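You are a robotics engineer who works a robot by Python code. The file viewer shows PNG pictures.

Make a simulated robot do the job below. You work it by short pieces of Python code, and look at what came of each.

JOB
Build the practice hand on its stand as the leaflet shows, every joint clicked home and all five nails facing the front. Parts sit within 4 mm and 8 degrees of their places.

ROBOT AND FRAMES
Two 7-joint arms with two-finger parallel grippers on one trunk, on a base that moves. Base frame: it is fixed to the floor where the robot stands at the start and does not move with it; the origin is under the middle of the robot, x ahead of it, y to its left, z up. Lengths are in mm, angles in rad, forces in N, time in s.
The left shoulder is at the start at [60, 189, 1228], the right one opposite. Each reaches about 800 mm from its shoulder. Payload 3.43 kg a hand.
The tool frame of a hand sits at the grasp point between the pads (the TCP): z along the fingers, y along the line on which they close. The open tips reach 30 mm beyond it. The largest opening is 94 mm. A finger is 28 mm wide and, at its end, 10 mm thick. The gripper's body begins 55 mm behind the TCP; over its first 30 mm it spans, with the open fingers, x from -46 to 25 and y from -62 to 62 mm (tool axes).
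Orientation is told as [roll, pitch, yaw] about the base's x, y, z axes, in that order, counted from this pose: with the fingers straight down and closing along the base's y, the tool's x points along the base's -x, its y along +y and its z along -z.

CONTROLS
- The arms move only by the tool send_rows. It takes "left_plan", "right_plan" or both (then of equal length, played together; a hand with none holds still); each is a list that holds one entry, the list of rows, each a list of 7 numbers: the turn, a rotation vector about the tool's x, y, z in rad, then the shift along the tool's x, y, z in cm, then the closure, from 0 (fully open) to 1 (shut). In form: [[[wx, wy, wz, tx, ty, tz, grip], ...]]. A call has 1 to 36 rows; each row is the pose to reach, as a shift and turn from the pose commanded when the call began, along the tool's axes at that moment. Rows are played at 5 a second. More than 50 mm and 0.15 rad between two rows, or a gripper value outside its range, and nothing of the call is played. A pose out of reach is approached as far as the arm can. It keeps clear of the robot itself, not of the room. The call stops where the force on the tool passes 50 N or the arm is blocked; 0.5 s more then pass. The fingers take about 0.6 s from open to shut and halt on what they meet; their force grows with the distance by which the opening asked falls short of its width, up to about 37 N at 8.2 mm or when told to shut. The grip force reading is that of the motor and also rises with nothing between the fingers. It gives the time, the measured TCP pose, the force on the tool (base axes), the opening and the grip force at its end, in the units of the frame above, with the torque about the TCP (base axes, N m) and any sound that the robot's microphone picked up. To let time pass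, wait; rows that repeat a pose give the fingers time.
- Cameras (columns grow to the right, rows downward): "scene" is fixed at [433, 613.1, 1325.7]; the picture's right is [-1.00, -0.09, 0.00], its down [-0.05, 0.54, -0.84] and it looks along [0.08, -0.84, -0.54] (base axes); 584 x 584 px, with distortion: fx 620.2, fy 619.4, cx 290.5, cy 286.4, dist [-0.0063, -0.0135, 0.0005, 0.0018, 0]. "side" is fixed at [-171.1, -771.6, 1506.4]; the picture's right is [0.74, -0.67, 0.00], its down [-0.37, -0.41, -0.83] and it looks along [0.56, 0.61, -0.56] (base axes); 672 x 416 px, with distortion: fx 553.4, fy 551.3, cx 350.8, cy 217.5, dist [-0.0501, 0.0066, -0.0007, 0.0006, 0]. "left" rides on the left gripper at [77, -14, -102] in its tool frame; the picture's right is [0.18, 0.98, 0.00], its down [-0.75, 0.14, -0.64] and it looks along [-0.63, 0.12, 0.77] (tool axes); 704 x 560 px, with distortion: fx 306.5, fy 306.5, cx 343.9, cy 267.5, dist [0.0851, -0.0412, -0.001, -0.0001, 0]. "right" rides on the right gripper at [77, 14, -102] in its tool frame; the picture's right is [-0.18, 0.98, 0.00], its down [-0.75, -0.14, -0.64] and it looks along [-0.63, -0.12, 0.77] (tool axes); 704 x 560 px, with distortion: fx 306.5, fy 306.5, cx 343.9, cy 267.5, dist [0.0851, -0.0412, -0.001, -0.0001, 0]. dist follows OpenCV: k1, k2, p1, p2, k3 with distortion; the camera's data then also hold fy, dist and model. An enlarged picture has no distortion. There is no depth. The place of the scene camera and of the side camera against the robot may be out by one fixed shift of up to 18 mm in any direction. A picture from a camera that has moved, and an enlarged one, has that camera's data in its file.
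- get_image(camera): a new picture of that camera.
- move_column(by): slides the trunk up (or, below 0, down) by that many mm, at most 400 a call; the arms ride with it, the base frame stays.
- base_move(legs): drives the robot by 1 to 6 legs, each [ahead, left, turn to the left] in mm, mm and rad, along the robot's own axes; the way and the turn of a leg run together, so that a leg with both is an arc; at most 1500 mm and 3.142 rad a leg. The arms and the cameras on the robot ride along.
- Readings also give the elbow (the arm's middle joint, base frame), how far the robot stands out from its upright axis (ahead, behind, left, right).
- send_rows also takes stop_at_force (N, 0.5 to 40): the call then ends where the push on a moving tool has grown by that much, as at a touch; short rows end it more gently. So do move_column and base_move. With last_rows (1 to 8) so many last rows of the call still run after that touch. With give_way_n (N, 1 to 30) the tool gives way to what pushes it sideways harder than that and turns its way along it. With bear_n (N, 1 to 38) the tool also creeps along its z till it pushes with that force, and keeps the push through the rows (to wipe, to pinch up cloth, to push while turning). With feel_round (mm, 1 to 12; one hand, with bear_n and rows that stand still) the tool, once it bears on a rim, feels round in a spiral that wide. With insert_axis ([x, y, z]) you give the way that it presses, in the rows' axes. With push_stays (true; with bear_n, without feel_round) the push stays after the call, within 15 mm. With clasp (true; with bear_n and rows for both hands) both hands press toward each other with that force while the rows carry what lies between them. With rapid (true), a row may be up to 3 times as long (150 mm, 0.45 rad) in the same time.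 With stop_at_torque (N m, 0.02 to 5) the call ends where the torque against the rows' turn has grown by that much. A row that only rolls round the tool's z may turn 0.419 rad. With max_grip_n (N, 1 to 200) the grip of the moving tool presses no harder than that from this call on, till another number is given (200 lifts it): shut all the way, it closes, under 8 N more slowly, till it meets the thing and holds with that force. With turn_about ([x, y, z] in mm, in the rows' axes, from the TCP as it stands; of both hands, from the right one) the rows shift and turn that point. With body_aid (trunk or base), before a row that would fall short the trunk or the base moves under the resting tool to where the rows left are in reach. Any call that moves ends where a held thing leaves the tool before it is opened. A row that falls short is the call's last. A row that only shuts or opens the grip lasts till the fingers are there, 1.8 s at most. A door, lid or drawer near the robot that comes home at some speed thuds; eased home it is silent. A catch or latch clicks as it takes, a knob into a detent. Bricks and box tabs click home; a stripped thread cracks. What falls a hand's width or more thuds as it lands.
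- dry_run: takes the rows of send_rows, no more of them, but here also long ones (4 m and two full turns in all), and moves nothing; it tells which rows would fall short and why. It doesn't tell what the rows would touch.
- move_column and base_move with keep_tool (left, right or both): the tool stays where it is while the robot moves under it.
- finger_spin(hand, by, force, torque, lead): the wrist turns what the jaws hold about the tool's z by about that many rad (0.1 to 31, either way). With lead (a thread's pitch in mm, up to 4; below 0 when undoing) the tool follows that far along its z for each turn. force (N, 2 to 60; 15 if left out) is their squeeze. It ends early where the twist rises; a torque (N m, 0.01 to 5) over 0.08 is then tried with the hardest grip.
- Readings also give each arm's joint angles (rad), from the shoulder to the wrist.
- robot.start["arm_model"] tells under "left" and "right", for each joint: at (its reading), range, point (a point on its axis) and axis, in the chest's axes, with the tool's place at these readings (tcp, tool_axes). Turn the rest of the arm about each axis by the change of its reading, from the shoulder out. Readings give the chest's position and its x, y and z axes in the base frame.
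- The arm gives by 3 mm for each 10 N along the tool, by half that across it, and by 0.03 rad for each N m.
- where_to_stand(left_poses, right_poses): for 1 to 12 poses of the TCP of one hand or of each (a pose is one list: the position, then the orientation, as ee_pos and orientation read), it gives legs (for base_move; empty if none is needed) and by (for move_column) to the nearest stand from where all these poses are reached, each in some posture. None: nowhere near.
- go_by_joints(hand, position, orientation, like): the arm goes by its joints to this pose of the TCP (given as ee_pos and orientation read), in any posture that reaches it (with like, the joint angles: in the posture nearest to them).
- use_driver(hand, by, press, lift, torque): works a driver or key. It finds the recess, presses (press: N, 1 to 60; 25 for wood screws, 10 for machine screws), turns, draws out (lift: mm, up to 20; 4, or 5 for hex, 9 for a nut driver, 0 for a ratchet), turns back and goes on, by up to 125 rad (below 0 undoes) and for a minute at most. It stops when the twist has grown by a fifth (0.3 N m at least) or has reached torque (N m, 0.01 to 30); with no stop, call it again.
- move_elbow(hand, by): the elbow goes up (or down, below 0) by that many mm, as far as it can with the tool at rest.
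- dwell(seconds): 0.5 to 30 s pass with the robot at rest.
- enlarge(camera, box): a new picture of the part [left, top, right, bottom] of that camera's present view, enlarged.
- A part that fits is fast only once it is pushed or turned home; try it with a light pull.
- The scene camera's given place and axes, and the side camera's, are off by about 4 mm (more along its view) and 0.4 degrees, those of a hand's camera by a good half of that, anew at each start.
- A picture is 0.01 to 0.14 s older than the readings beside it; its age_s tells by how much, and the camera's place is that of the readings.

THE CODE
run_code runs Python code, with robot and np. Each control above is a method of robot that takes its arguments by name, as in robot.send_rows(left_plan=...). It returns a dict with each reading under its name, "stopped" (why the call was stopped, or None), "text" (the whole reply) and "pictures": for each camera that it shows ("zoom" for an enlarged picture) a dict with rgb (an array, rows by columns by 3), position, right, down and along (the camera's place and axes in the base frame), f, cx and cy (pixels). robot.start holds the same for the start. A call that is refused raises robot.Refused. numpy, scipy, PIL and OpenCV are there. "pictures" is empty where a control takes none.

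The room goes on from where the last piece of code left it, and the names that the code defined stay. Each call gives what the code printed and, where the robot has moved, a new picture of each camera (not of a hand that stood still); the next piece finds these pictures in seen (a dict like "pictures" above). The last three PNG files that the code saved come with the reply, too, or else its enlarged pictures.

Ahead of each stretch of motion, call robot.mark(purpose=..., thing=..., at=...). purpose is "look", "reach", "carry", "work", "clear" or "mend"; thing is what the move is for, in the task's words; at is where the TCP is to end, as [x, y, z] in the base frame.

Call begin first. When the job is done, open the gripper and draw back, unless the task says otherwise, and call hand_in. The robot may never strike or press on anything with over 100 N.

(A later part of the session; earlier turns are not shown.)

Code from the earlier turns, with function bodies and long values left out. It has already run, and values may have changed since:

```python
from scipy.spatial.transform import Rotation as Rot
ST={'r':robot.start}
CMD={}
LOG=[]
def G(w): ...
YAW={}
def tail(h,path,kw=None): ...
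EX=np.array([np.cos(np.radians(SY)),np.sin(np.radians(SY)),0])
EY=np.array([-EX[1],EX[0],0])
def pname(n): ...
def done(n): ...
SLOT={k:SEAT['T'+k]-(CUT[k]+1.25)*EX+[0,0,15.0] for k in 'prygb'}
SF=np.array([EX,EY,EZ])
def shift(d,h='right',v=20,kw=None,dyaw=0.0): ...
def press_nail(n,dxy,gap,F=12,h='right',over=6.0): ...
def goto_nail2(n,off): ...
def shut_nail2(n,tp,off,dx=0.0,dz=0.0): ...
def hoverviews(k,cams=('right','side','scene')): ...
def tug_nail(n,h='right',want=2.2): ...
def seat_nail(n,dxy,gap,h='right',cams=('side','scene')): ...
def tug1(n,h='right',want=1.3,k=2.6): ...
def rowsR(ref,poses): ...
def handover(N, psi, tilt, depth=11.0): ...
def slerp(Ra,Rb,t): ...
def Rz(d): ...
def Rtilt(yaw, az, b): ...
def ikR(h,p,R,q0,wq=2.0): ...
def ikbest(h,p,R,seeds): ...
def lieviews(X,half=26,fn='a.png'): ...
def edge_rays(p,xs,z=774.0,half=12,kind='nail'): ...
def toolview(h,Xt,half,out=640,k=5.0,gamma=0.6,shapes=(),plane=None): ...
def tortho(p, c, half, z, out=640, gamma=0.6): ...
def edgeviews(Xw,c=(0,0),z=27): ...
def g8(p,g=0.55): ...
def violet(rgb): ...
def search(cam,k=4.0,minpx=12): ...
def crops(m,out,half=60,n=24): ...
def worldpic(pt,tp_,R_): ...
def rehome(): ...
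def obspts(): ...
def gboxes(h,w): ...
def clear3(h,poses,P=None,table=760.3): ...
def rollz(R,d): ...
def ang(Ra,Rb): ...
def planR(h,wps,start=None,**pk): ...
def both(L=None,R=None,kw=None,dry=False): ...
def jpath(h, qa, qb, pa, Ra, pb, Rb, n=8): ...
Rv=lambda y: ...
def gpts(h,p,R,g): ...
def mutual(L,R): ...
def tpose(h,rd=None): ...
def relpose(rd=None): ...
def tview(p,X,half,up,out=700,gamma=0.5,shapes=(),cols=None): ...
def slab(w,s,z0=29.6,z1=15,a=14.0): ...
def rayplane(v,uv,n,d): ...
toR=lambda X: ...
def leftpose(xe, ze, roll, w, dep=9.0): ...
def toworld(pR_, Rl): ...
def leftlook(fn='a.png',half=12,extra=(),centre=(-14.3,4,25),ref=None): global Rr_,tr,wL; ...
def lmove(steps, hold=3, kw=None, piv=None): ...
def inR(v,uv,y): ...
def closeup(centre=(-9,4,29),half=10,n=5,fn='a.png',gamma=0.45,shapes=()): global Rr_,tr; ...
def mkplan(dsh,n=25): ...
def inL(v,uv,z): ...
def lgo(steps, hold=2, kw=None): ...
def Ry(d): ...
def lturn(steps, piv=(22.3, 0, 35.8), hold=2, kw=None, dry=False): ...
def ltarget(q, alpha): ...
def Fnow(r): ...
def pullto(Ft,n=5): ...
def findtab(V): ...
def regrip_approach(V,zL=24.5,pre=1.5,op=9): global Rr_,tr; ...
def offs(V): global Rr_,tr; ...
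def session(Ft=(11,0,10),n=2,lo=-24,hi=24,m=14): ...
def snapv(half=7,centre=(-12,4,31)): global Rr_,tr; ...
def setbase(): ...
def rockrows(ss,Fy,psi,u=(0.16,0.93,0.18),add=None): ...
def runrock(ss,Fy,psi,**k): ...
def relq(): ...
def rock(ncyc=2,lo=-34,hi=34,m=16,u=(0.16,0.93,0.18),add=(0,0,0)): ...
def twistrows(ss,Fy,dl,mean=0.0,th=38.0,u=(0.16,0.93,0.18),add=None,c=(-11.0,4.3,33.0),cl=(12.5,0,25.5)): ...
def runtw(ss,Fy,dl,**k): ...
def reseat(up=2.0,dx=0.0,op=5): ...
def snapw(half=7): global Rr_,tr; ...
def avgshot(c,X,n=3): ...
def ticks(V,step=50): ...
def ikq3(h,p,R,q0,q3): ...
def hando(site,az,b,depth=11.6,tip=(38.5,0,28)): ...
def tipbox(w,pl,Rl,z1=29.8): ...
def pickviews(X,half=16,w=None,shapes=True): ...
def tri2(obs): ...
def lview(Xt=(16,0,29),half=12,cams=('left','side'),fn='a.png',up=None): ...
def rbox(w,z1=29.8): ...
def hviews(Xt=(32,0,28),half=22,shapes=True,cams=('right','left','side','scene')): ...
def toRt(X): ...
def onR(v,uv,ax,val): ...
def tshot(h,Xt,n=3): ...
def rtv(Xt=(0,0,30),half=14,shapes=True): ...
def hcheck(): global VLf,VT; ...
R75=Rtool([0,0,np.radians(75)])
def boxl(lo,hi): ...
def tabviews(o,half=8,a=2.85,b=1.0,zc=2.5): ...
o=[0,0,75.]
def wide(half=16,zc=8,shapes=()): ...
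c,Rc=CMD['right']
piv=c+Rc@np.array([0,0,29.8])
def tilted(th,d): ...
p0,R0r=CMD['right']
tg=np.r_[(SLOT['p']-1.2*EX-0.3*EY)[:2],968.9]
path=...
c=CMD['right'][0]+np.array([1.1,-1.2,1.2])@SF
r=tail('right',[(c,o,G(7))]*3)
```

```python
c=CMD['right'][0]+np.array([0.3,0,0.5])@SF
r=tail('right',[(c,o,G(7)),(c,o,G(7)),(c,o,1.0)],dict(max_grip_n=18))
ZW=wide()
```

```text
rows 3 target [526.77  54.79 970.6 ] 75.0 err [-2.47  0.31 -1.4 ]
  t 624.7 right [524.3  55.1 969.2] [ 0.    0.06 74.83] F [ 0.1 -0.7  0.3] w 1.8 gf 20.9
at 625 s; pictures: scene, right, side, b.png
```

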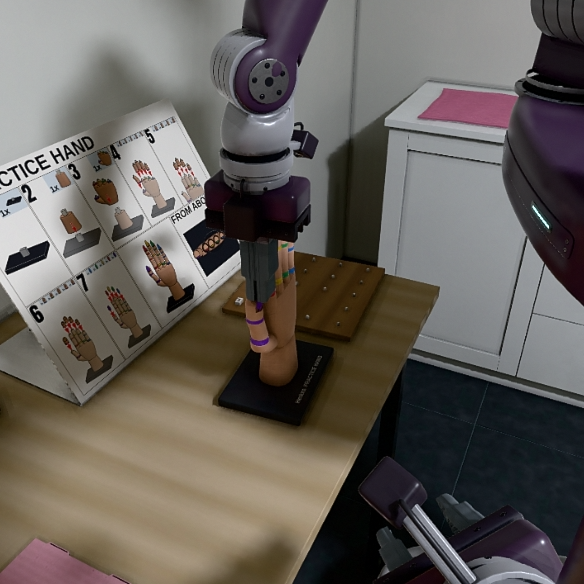

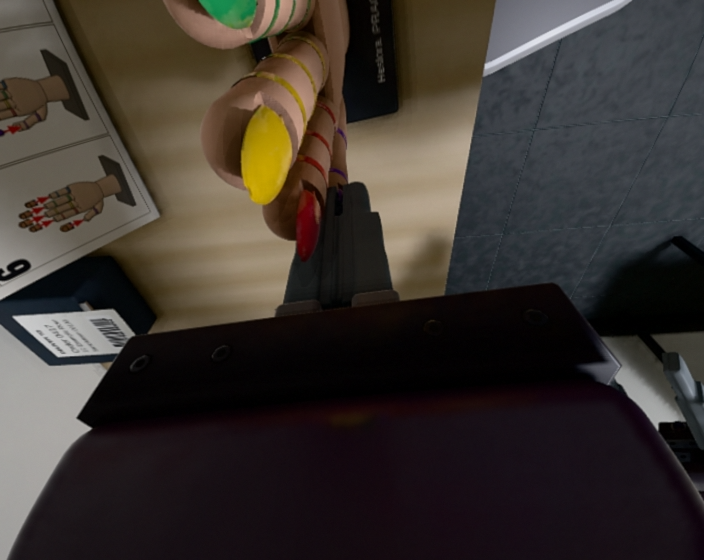

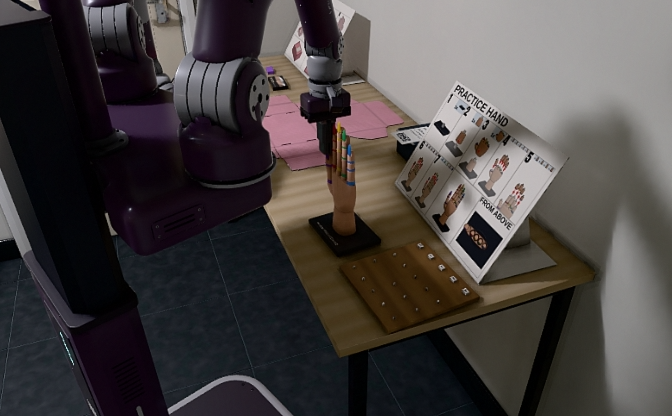

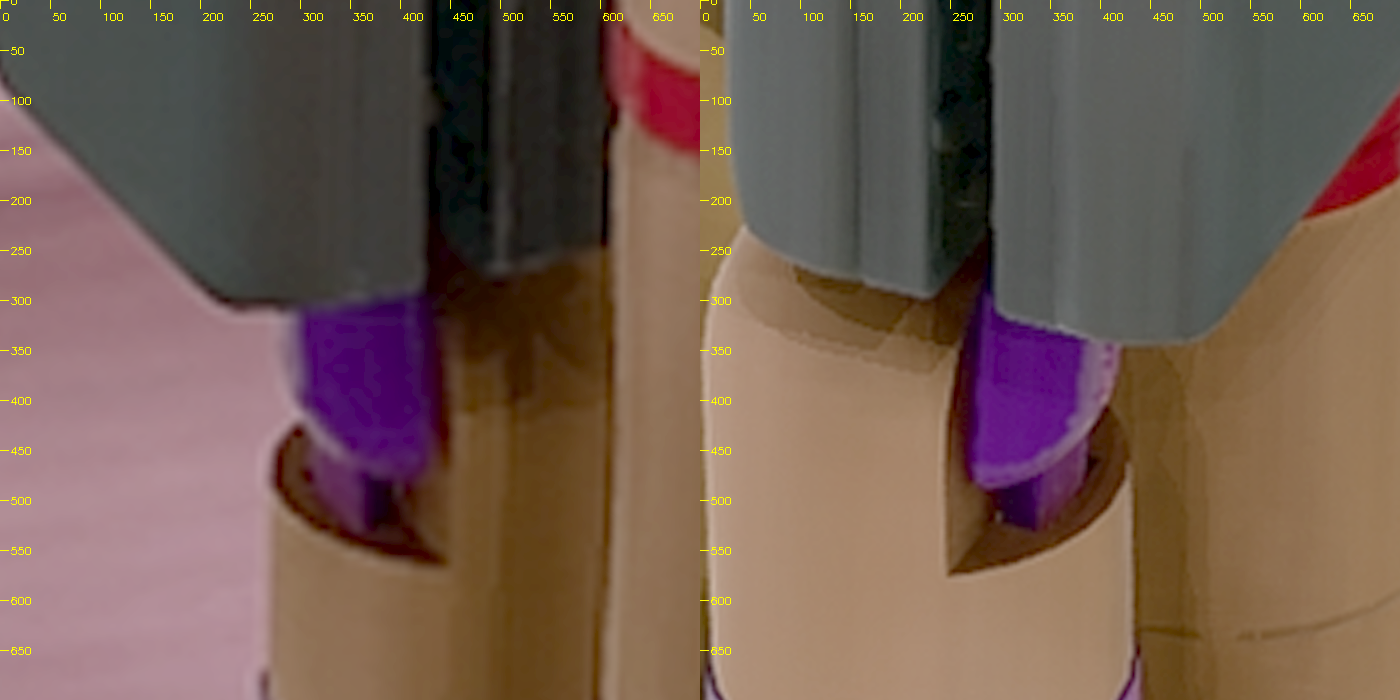

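```python
c=CMD['right'][0].copy(); z0=ST['r']['right_ee_pos'][2]
robot.mark(purpose='work',thing=pname('Np'),at=[float(x) for x in c-[0,0,2.0]])
r=tail('right',[(c-[0,0,z],o,1.0) for z in (0.8,1.8,2.8,3.8,4.8,5.8,6.8,7.8)],dict(stop_at_force=10))
sank=z0-r['right_ee_pos'][2]; print('sank',sank)
if r['stopped']: CMD['right']=(np.r_[c[:2],c[2]-sank],CMD['right'][1])
ZW=wide()
```

```text
rows 8 target [526.77  54.79 962.8 ] 75.0 err [-0.17  1.41  3.1 ]
  t 626.8 right [526.6  56.2 965.9] [ 0.06  0.06 74.83] F [-1.5 -0.1  1.9] w 1.7 gf 20.6
  | heard: snap | stopped in row 8 (right hand): the force on the tool changed by as much as was asked; the commanded pose now l
sank 3.300000000000068
at 627 s; pictures: scene, side, b.png
```

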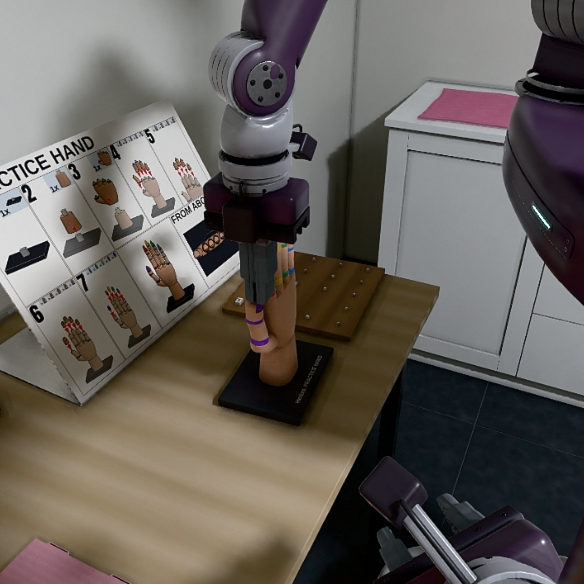

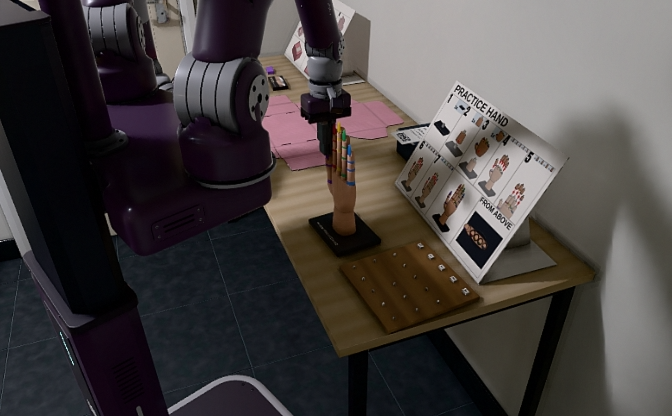

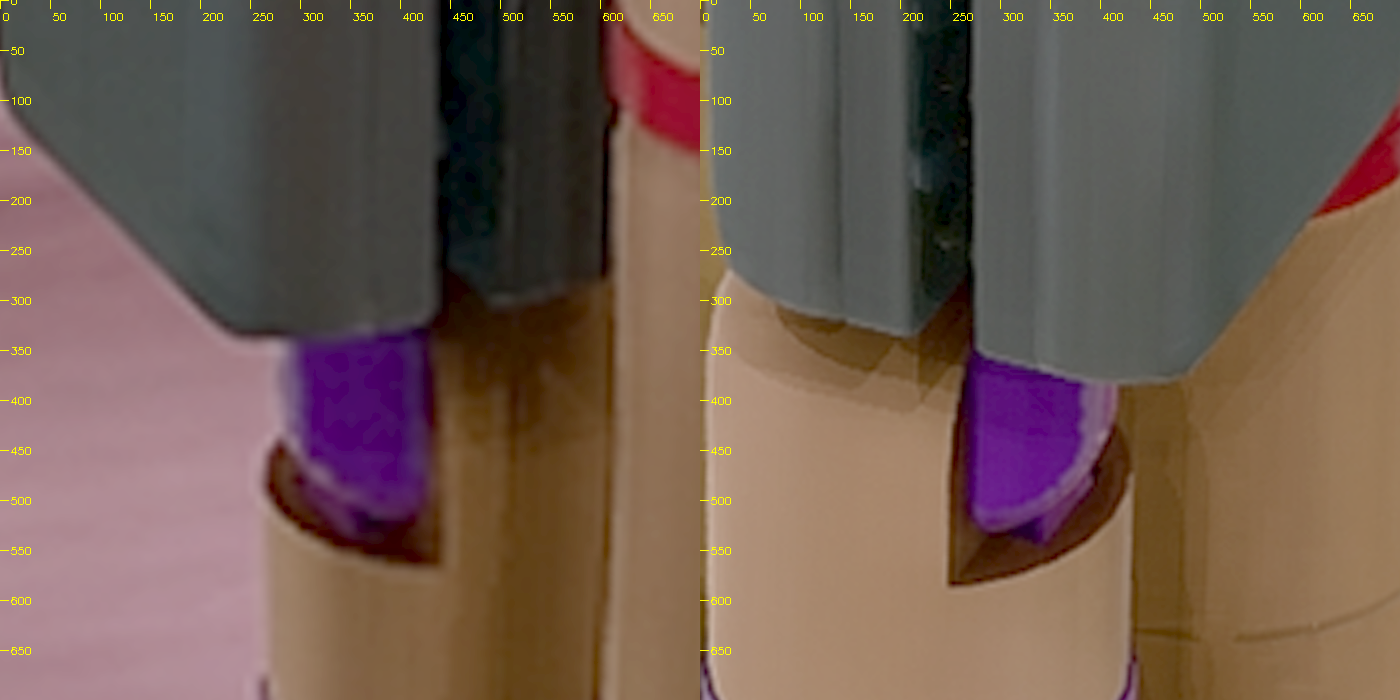

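```python
c=CMD['right'][0].copy()
robot.mark(purpose='work',thing=pname('Np'),at=[float(x) for x in c+[0,0,1.0]])
r=tail('right',[(c+np.array([-0.3,0,1.0])@SF,o,1.0)]*4); print(r.get('right_mean force'))
ZW=wide()
```

```text
rows 4 target [526.48  54.87 968.3 ] 75.0 err [-0.08  1.13 -2.3 ]
  t 627.7 right [526.4  56.  966. ] [ 0.06  0.06 74.83] F [-0.3 -0.2  0.8] w 1.7 gf 20.8
[-0.69, -0.19, 0.2]
at 628 s; pictures: scene, side, b.png
```

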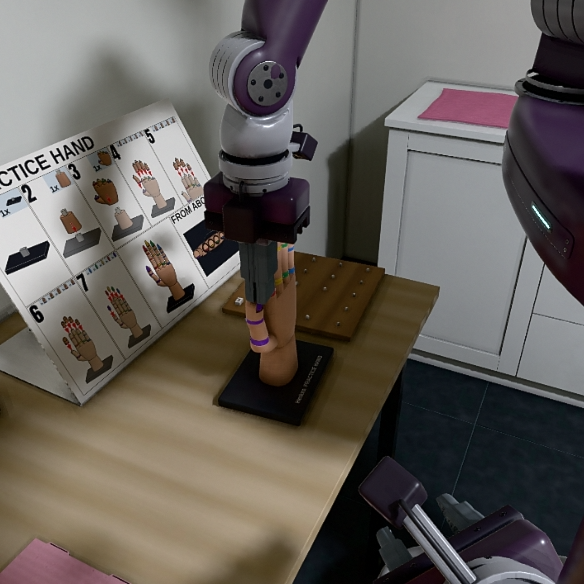

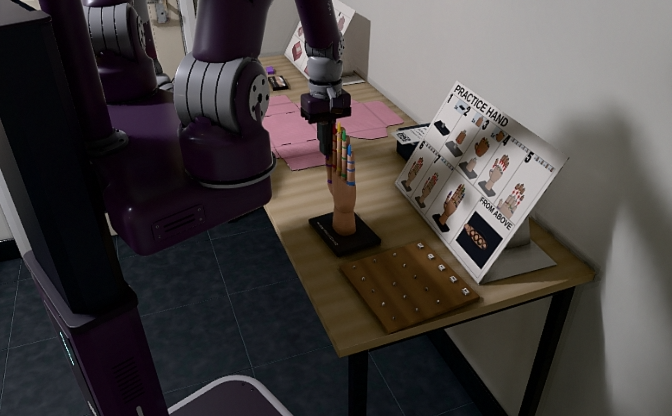

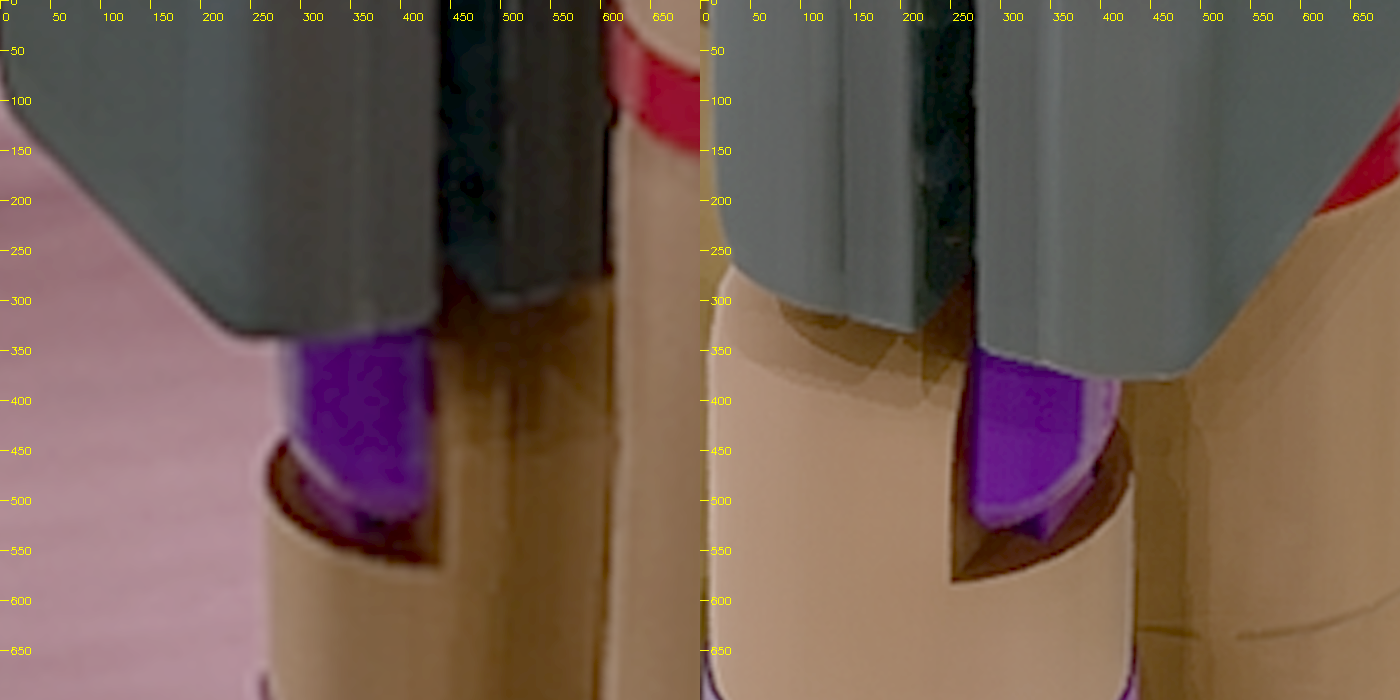

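```python
c=CMD['right'][0].copy()
r=tail('right',[(c+np.array([-0.1,0,0.5])@SF,o,1.0)]*4); print(r.get('right_mean force'))
ZW=wide()
```

```text
rows 4 target [526.39  54.89 968.8 ] 75.0 err [ 0.01  1.11 -2.8 ]
  t 628.6 right [526.4  56.  966. ] [ 0.06  0.06 74.83] F [-0.3  0.1 -1.2] w 1.7 gf 21.0
[-0.28, -0.3, 0.12]
at 629 s; pictures: scene, side, b.png
```

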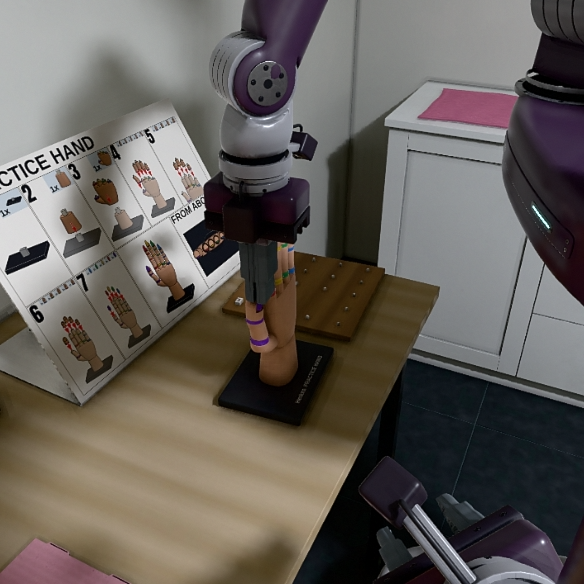

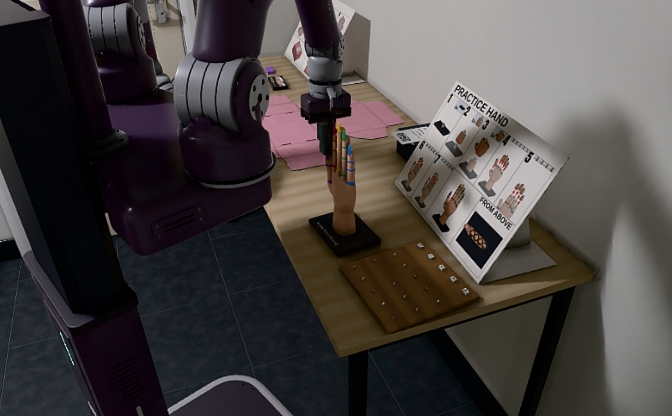

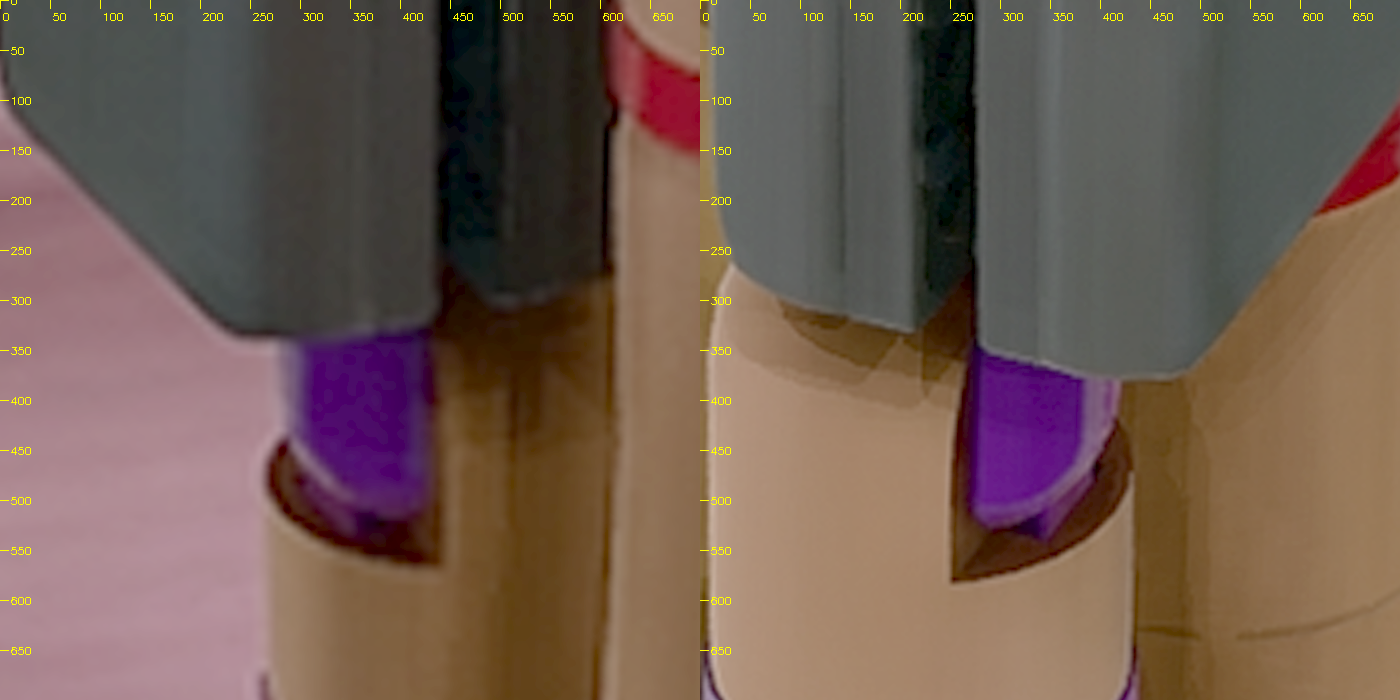

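```python
c=CMD['right'][0].copy()
r=tail('right',[(c+[0,0,0.25],o,1.0)]*4); print(r.get('right_mean force'),r['right_joint angles'],[l['right_joint angles'] for l in LOG[-4:-1]])
ZW=wide()
```

```text
rows 4 target [526.39  54.89 969.05] 75.0 err [ 0.01  0.91 -2.85]
  t 629.9 right [526.4  55.8 966.2] [ 0.06  0.06 74.83] F [-0.4 -0.4  0.2] w 1.7 gf 20.7
[0.11, -0.3, -0.09] [-0.522, 0.492, 0.654, 1.491, 0.002, 0.506, -0.784] [[-0.522, 0.496, 0.651, 1.485, 0.002, 0.51, -0.785], [-0.522, 0.494, 0.653, 1.489, 0.002, 0.506, -0.784], [-0.522, 0.494, 0.653, 1.489, 0.002, 0.506, -0.784]]
at 630 s; pictures: scene, side, b.png
```

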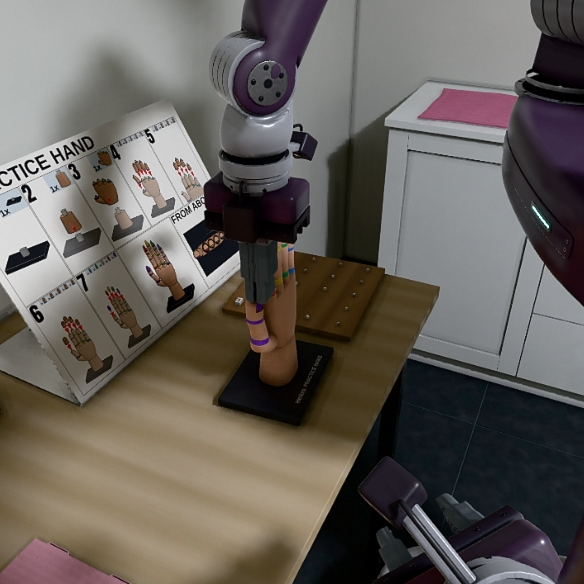

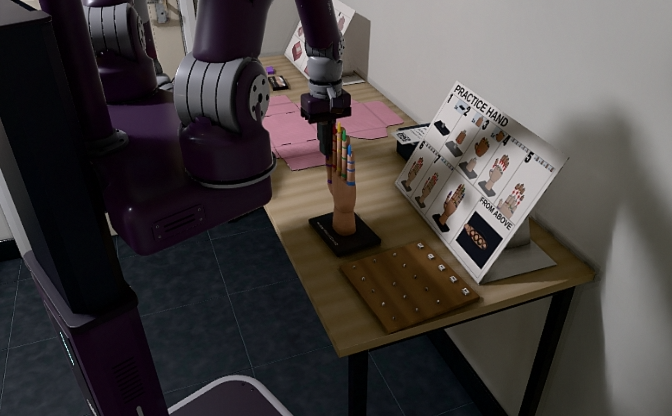

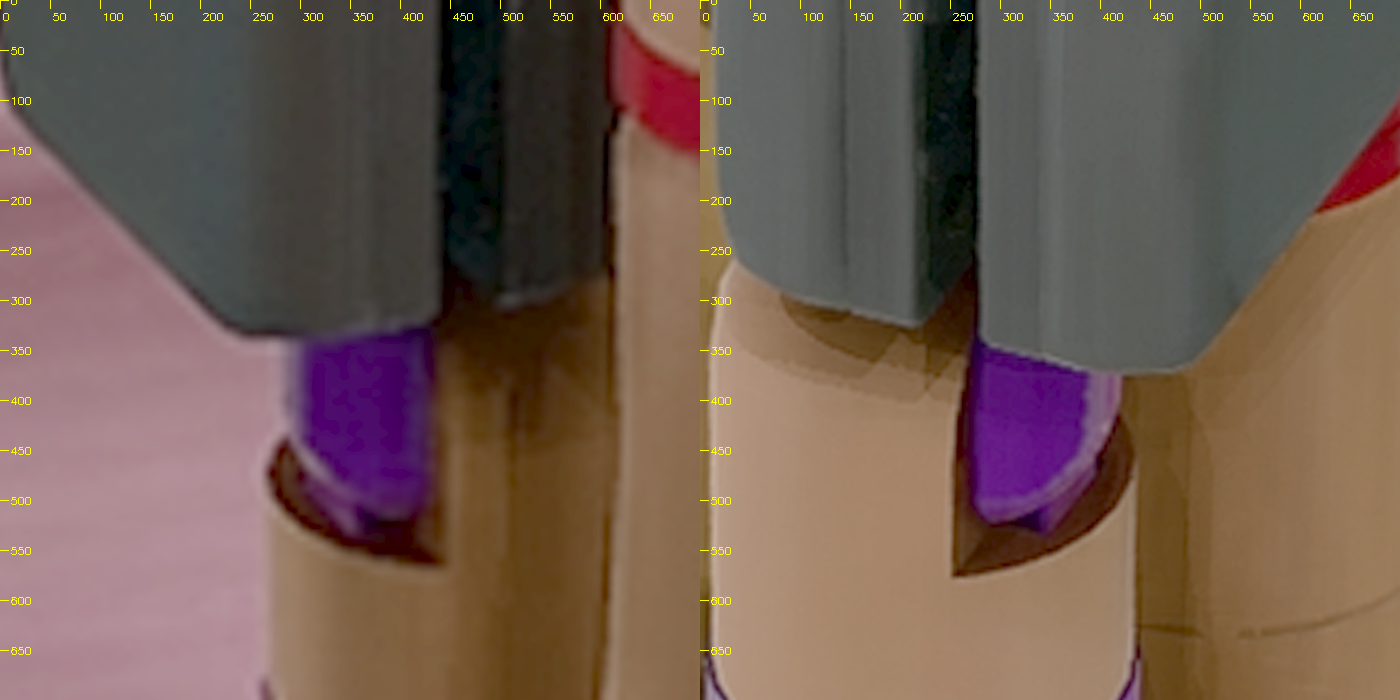

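```python
c=CMD['right'][0].copy()
r=tail('right',[(c+[0,0,0.4],o,1.0)]*4); print(r.get('right_mean force'),r['right_joint angles'])
ZW=wide()
```

```text
rows 4 target [526.39  54.89 969.45] 75.0 err [-0.79  0.01  0.35]
  t 631.4 right [525.6  54.9 969.8] [ 0.    0.06 74.83] F [ 0.1 -0.3  0.5] w 1.7 gf 19.9
  | heard: pop
[0.08, -0.1, -0.11] [-0.524, 0.487, 0.654, 1.494, 0.0, 0.506, -0.782]
at 631 s; pictures: scene, side, b.png
```

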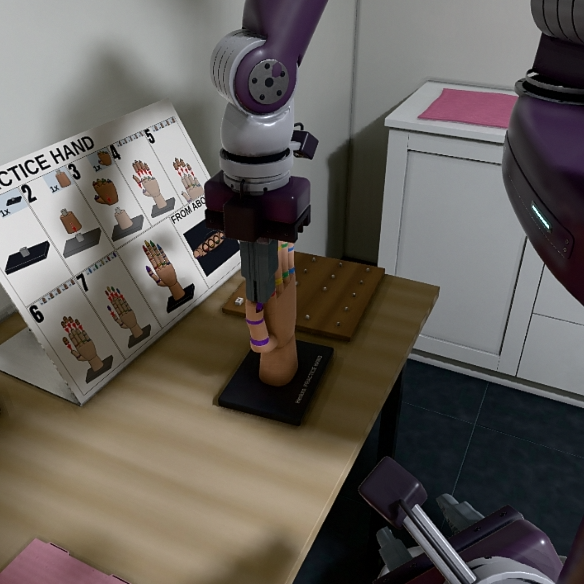

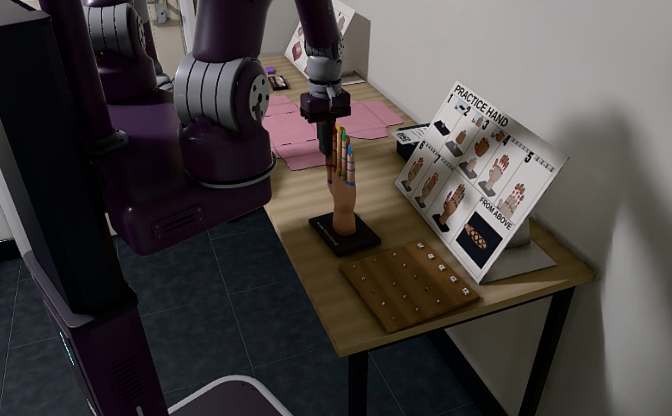

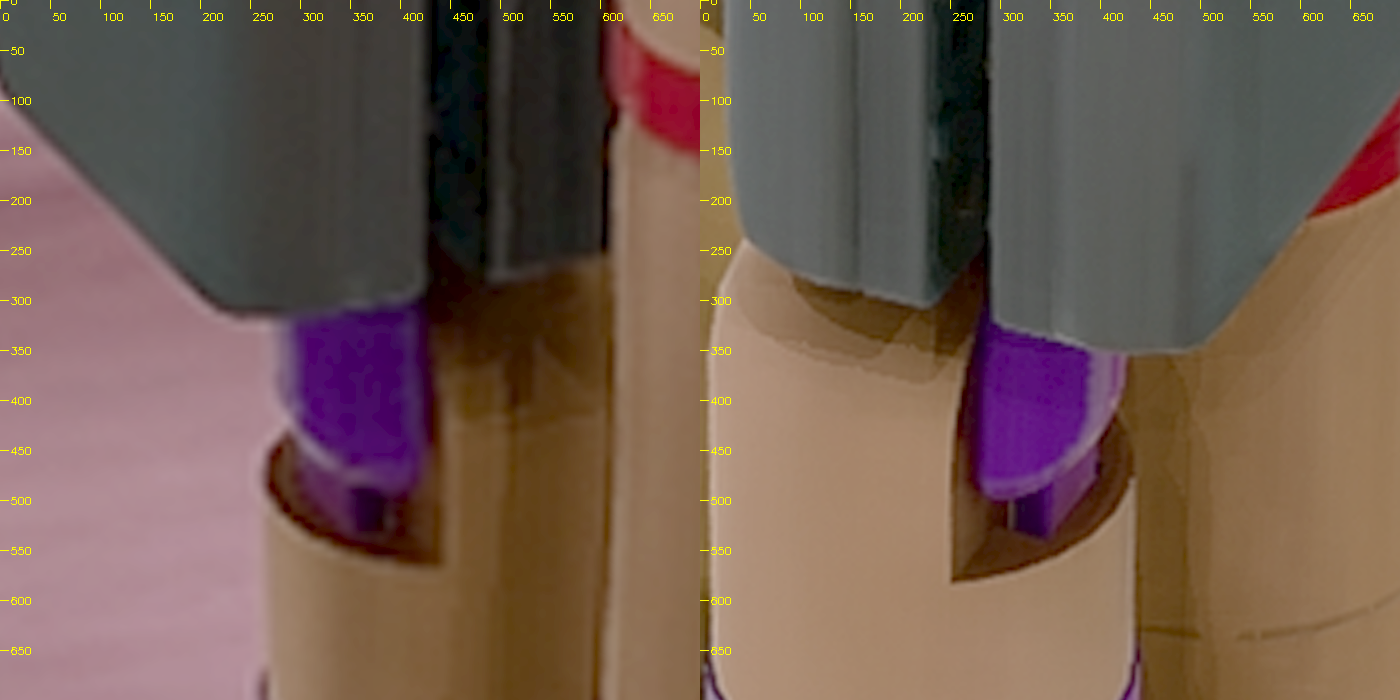

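```python
c=CMD['right'][0].copy(); z0=ST['r']['right_ee_pos'][2]
robot.mark(purpose='work',thing=pname('Np'),at=[float(x) for x in c-[0,0,2.0]])
r=tail('right',[(c-[0,0,z],o,1.0) for z in (0.8,1.8,2.8,3.8,4.8,5.8,6.8,7.8)],dict(stop_at_force=10))
sank=z0-r['right_ee_pos'][2]; print('sank',sank)
if r['stopped']: CMD['right']=(np.r_[c[:2],c[2]-sank],CMD['right'][1])
if 'snap' in r['text']:
    c=CMD['right'][0].copy(); r=tail('right',[(c,o,1.0)]*3,dict(max_grip_n=2.5)); print(r.get('right_mean force'))
ZW=wide()
```

```text
rows 8 target [526.39  54.89 961.65] 75.0 err [-0.49  1.01  4.75]
  t 633.4 right [525.9  55.9 966.4] [ 0.06  0.06 74.83] F [-0.5  0.2  1.7] w 1.7 gf 20.6
  | heard: snap | stopped in row 7 (right hand): the force on the tool changed by as much as was asked; the commanded pose now l
sank 3.3999999999999773
rows 3 target [526.39  54.89 966.05] 75.0 err [-0.49  1.01  0.35]
  t 634.0 right [525.9  55.9 966.4] [ 0.06 -0.06 74.83] F [-1.2 -0.3  2.2] w 1.7 gf 20.5
[-0.95, 0.17, 2.83]
at 634 s; pictures: scene, side, b.png
```

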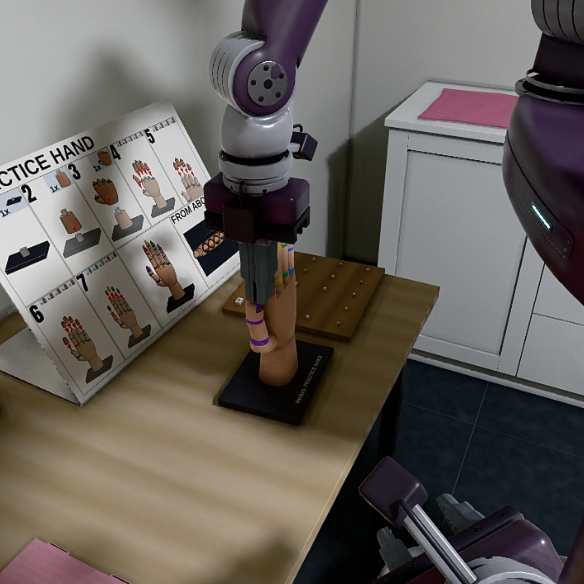

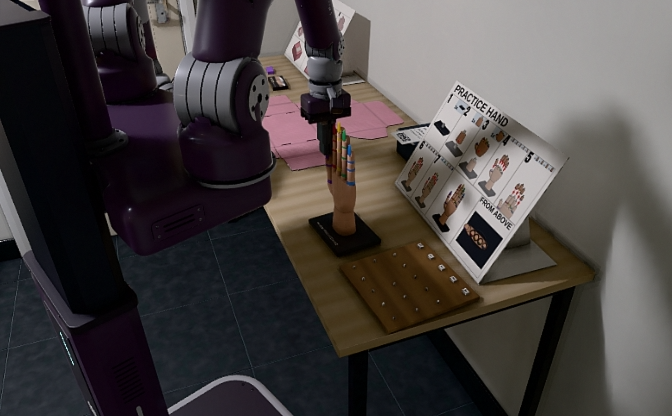

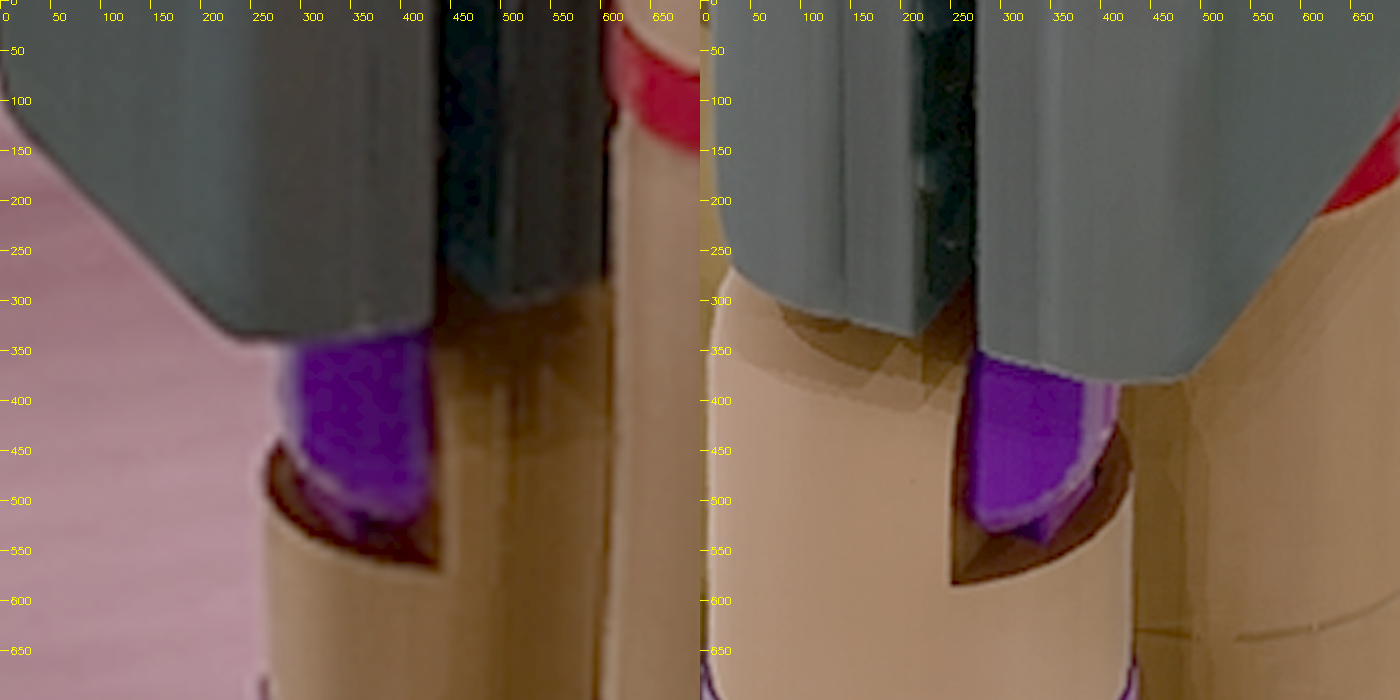

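```python
c=CMD['right'][0].copy()
r=tail('right',[(c,o,G(5.5)),(c,o,G(5.5)),(c,o,1.0),(c,o,1.0),(c,o,1.0),(c,o,1.0)],dict(max_grip_n=2.0)); print(r.get('right_mean force'))
ZW=wide()
```

```text
rows 6 target [526.39  54.89 966.05] 75.0 err [-0.49  0.71 -0.15]
  t 635.6 right [525.9  55.6 965.9] [-0.11  0.06 74.83] F [ 0.   0.6 -0.4] w 2.3 gf 4.6
[-0.33, 0.13, 0.44]
at 636 s; pictures: scene, side, b.png
```

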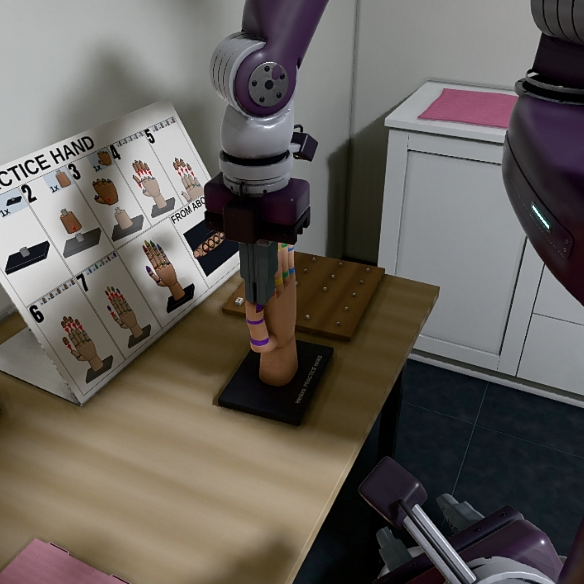

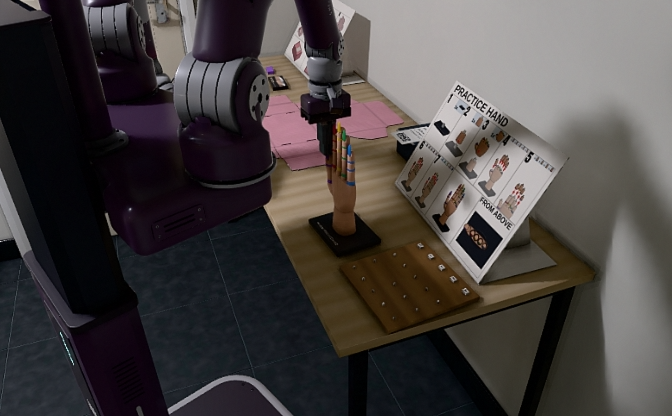

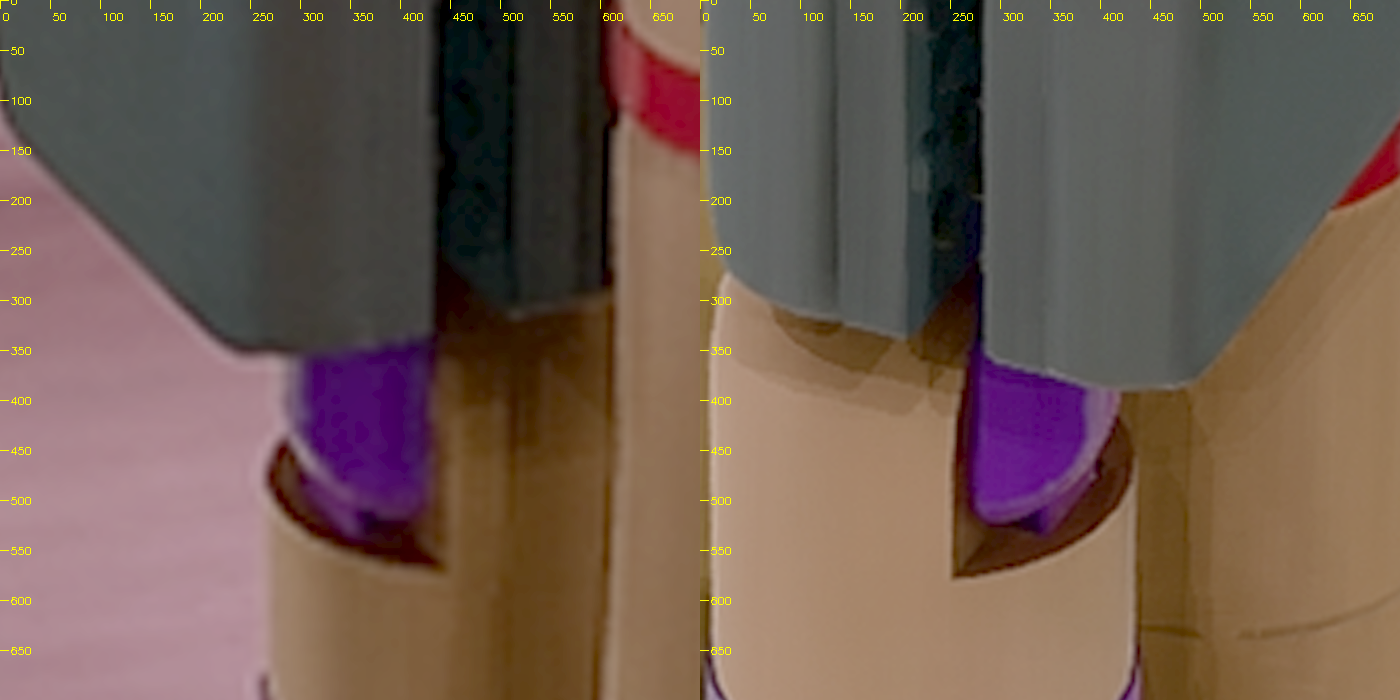

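```python
c=CMD['right'][0].copy()
robot.mark(purpose='work',thing=pname('Np'),at=[float(x) for x in c+[0,0,2.5]])
r=tail('right',[(c+[0,0,z],o,1.0) for z in (0.9,1.8,2.6,2.6,2.6,2.6)]); print(r.get('right_mean force'),r['stopped'])
ZW=wide()
```

```text
rows 6 target [526.39  54.89 968.65] 75.0 err [ 0.31  0.61 -0.35]
  t 636.9 right [526.7  55.5 968.3] [-0.11  0.11 74.83] F [-0.5  0.  -0.3] w 2.3 gf 4.8
  | heard: pop
[-0.2, 0.09, 0.05] None
at 637 s; pictures: scene, side, b.png
```

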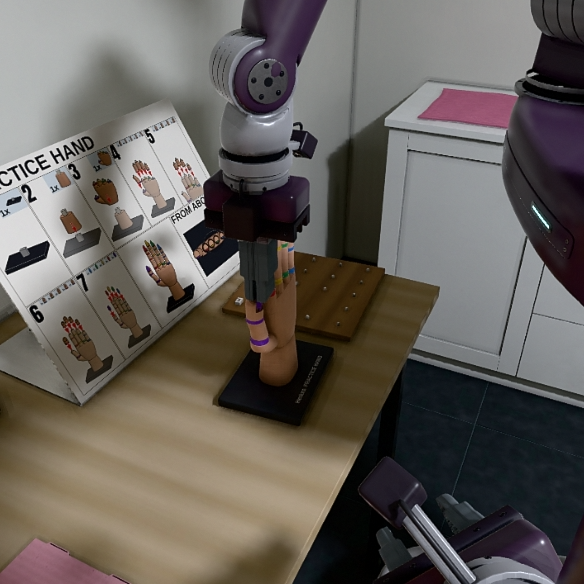

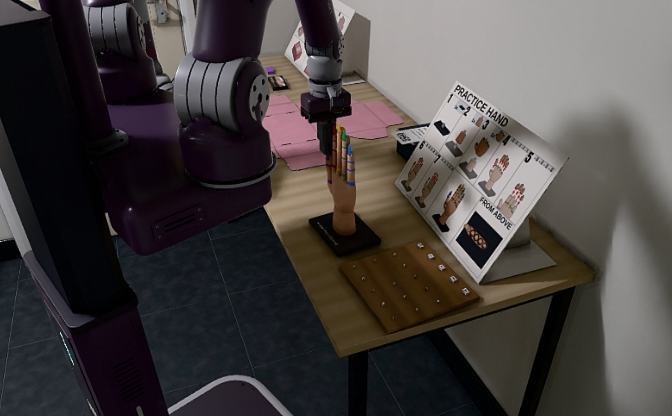

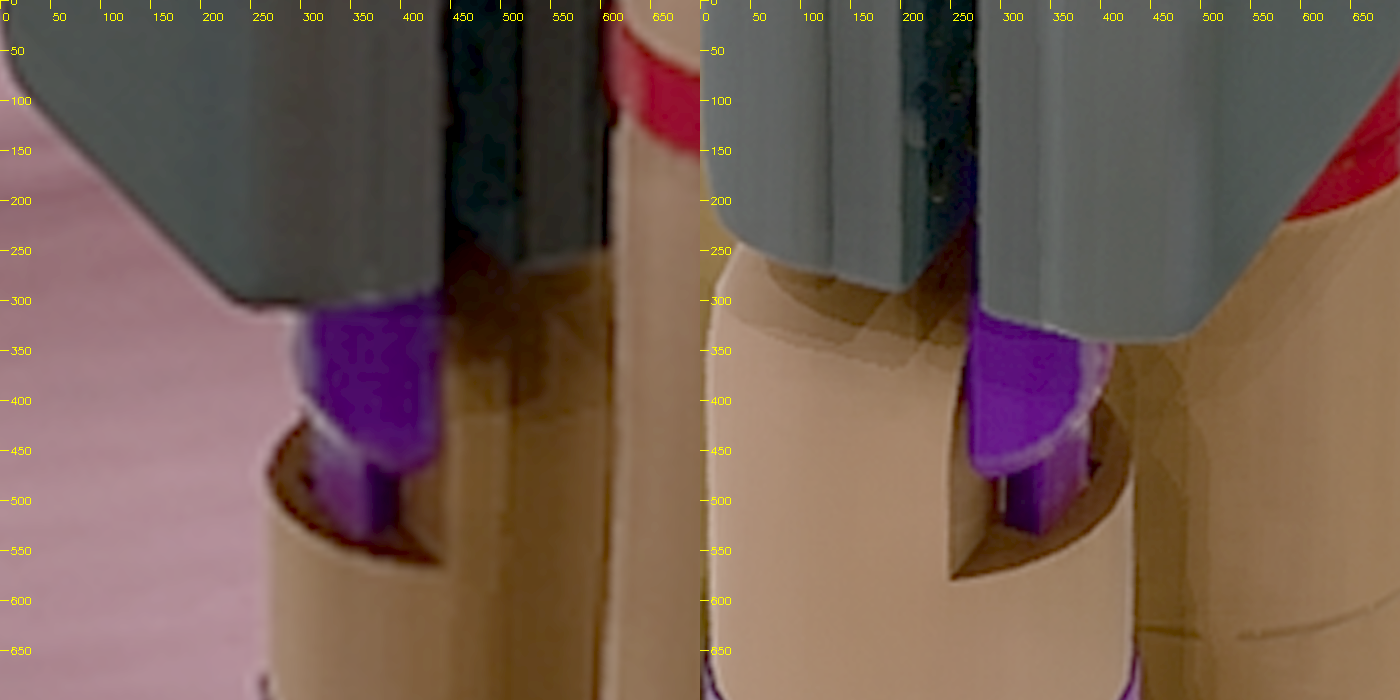

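```python
c=CMD['right'][0].copy()
robot.mark(purpose='mend',thing=pname('Np'),at=[float(x) for x in c+[0,0,3.5]])
r=tail('right',[(c+np.array([-0.25,0,z])@SF,o,1.0) for z in (1.8,3.5,3.5)])
Z=tabviews([0,0,1.4]); ZW=wide()
```

```text
rows 3 target [526.14  54.96 972.15] 75.0 err [-1.94  0.44 -0.35]
  t 637.6 right [524.2  55.4 971.8] [-0.11  0.11 74.83] F [-0.2  0.2 -1.1] w 2.3 gf 4.8
at 638 s; pictures: scene, right, side, a.png, b.png
```

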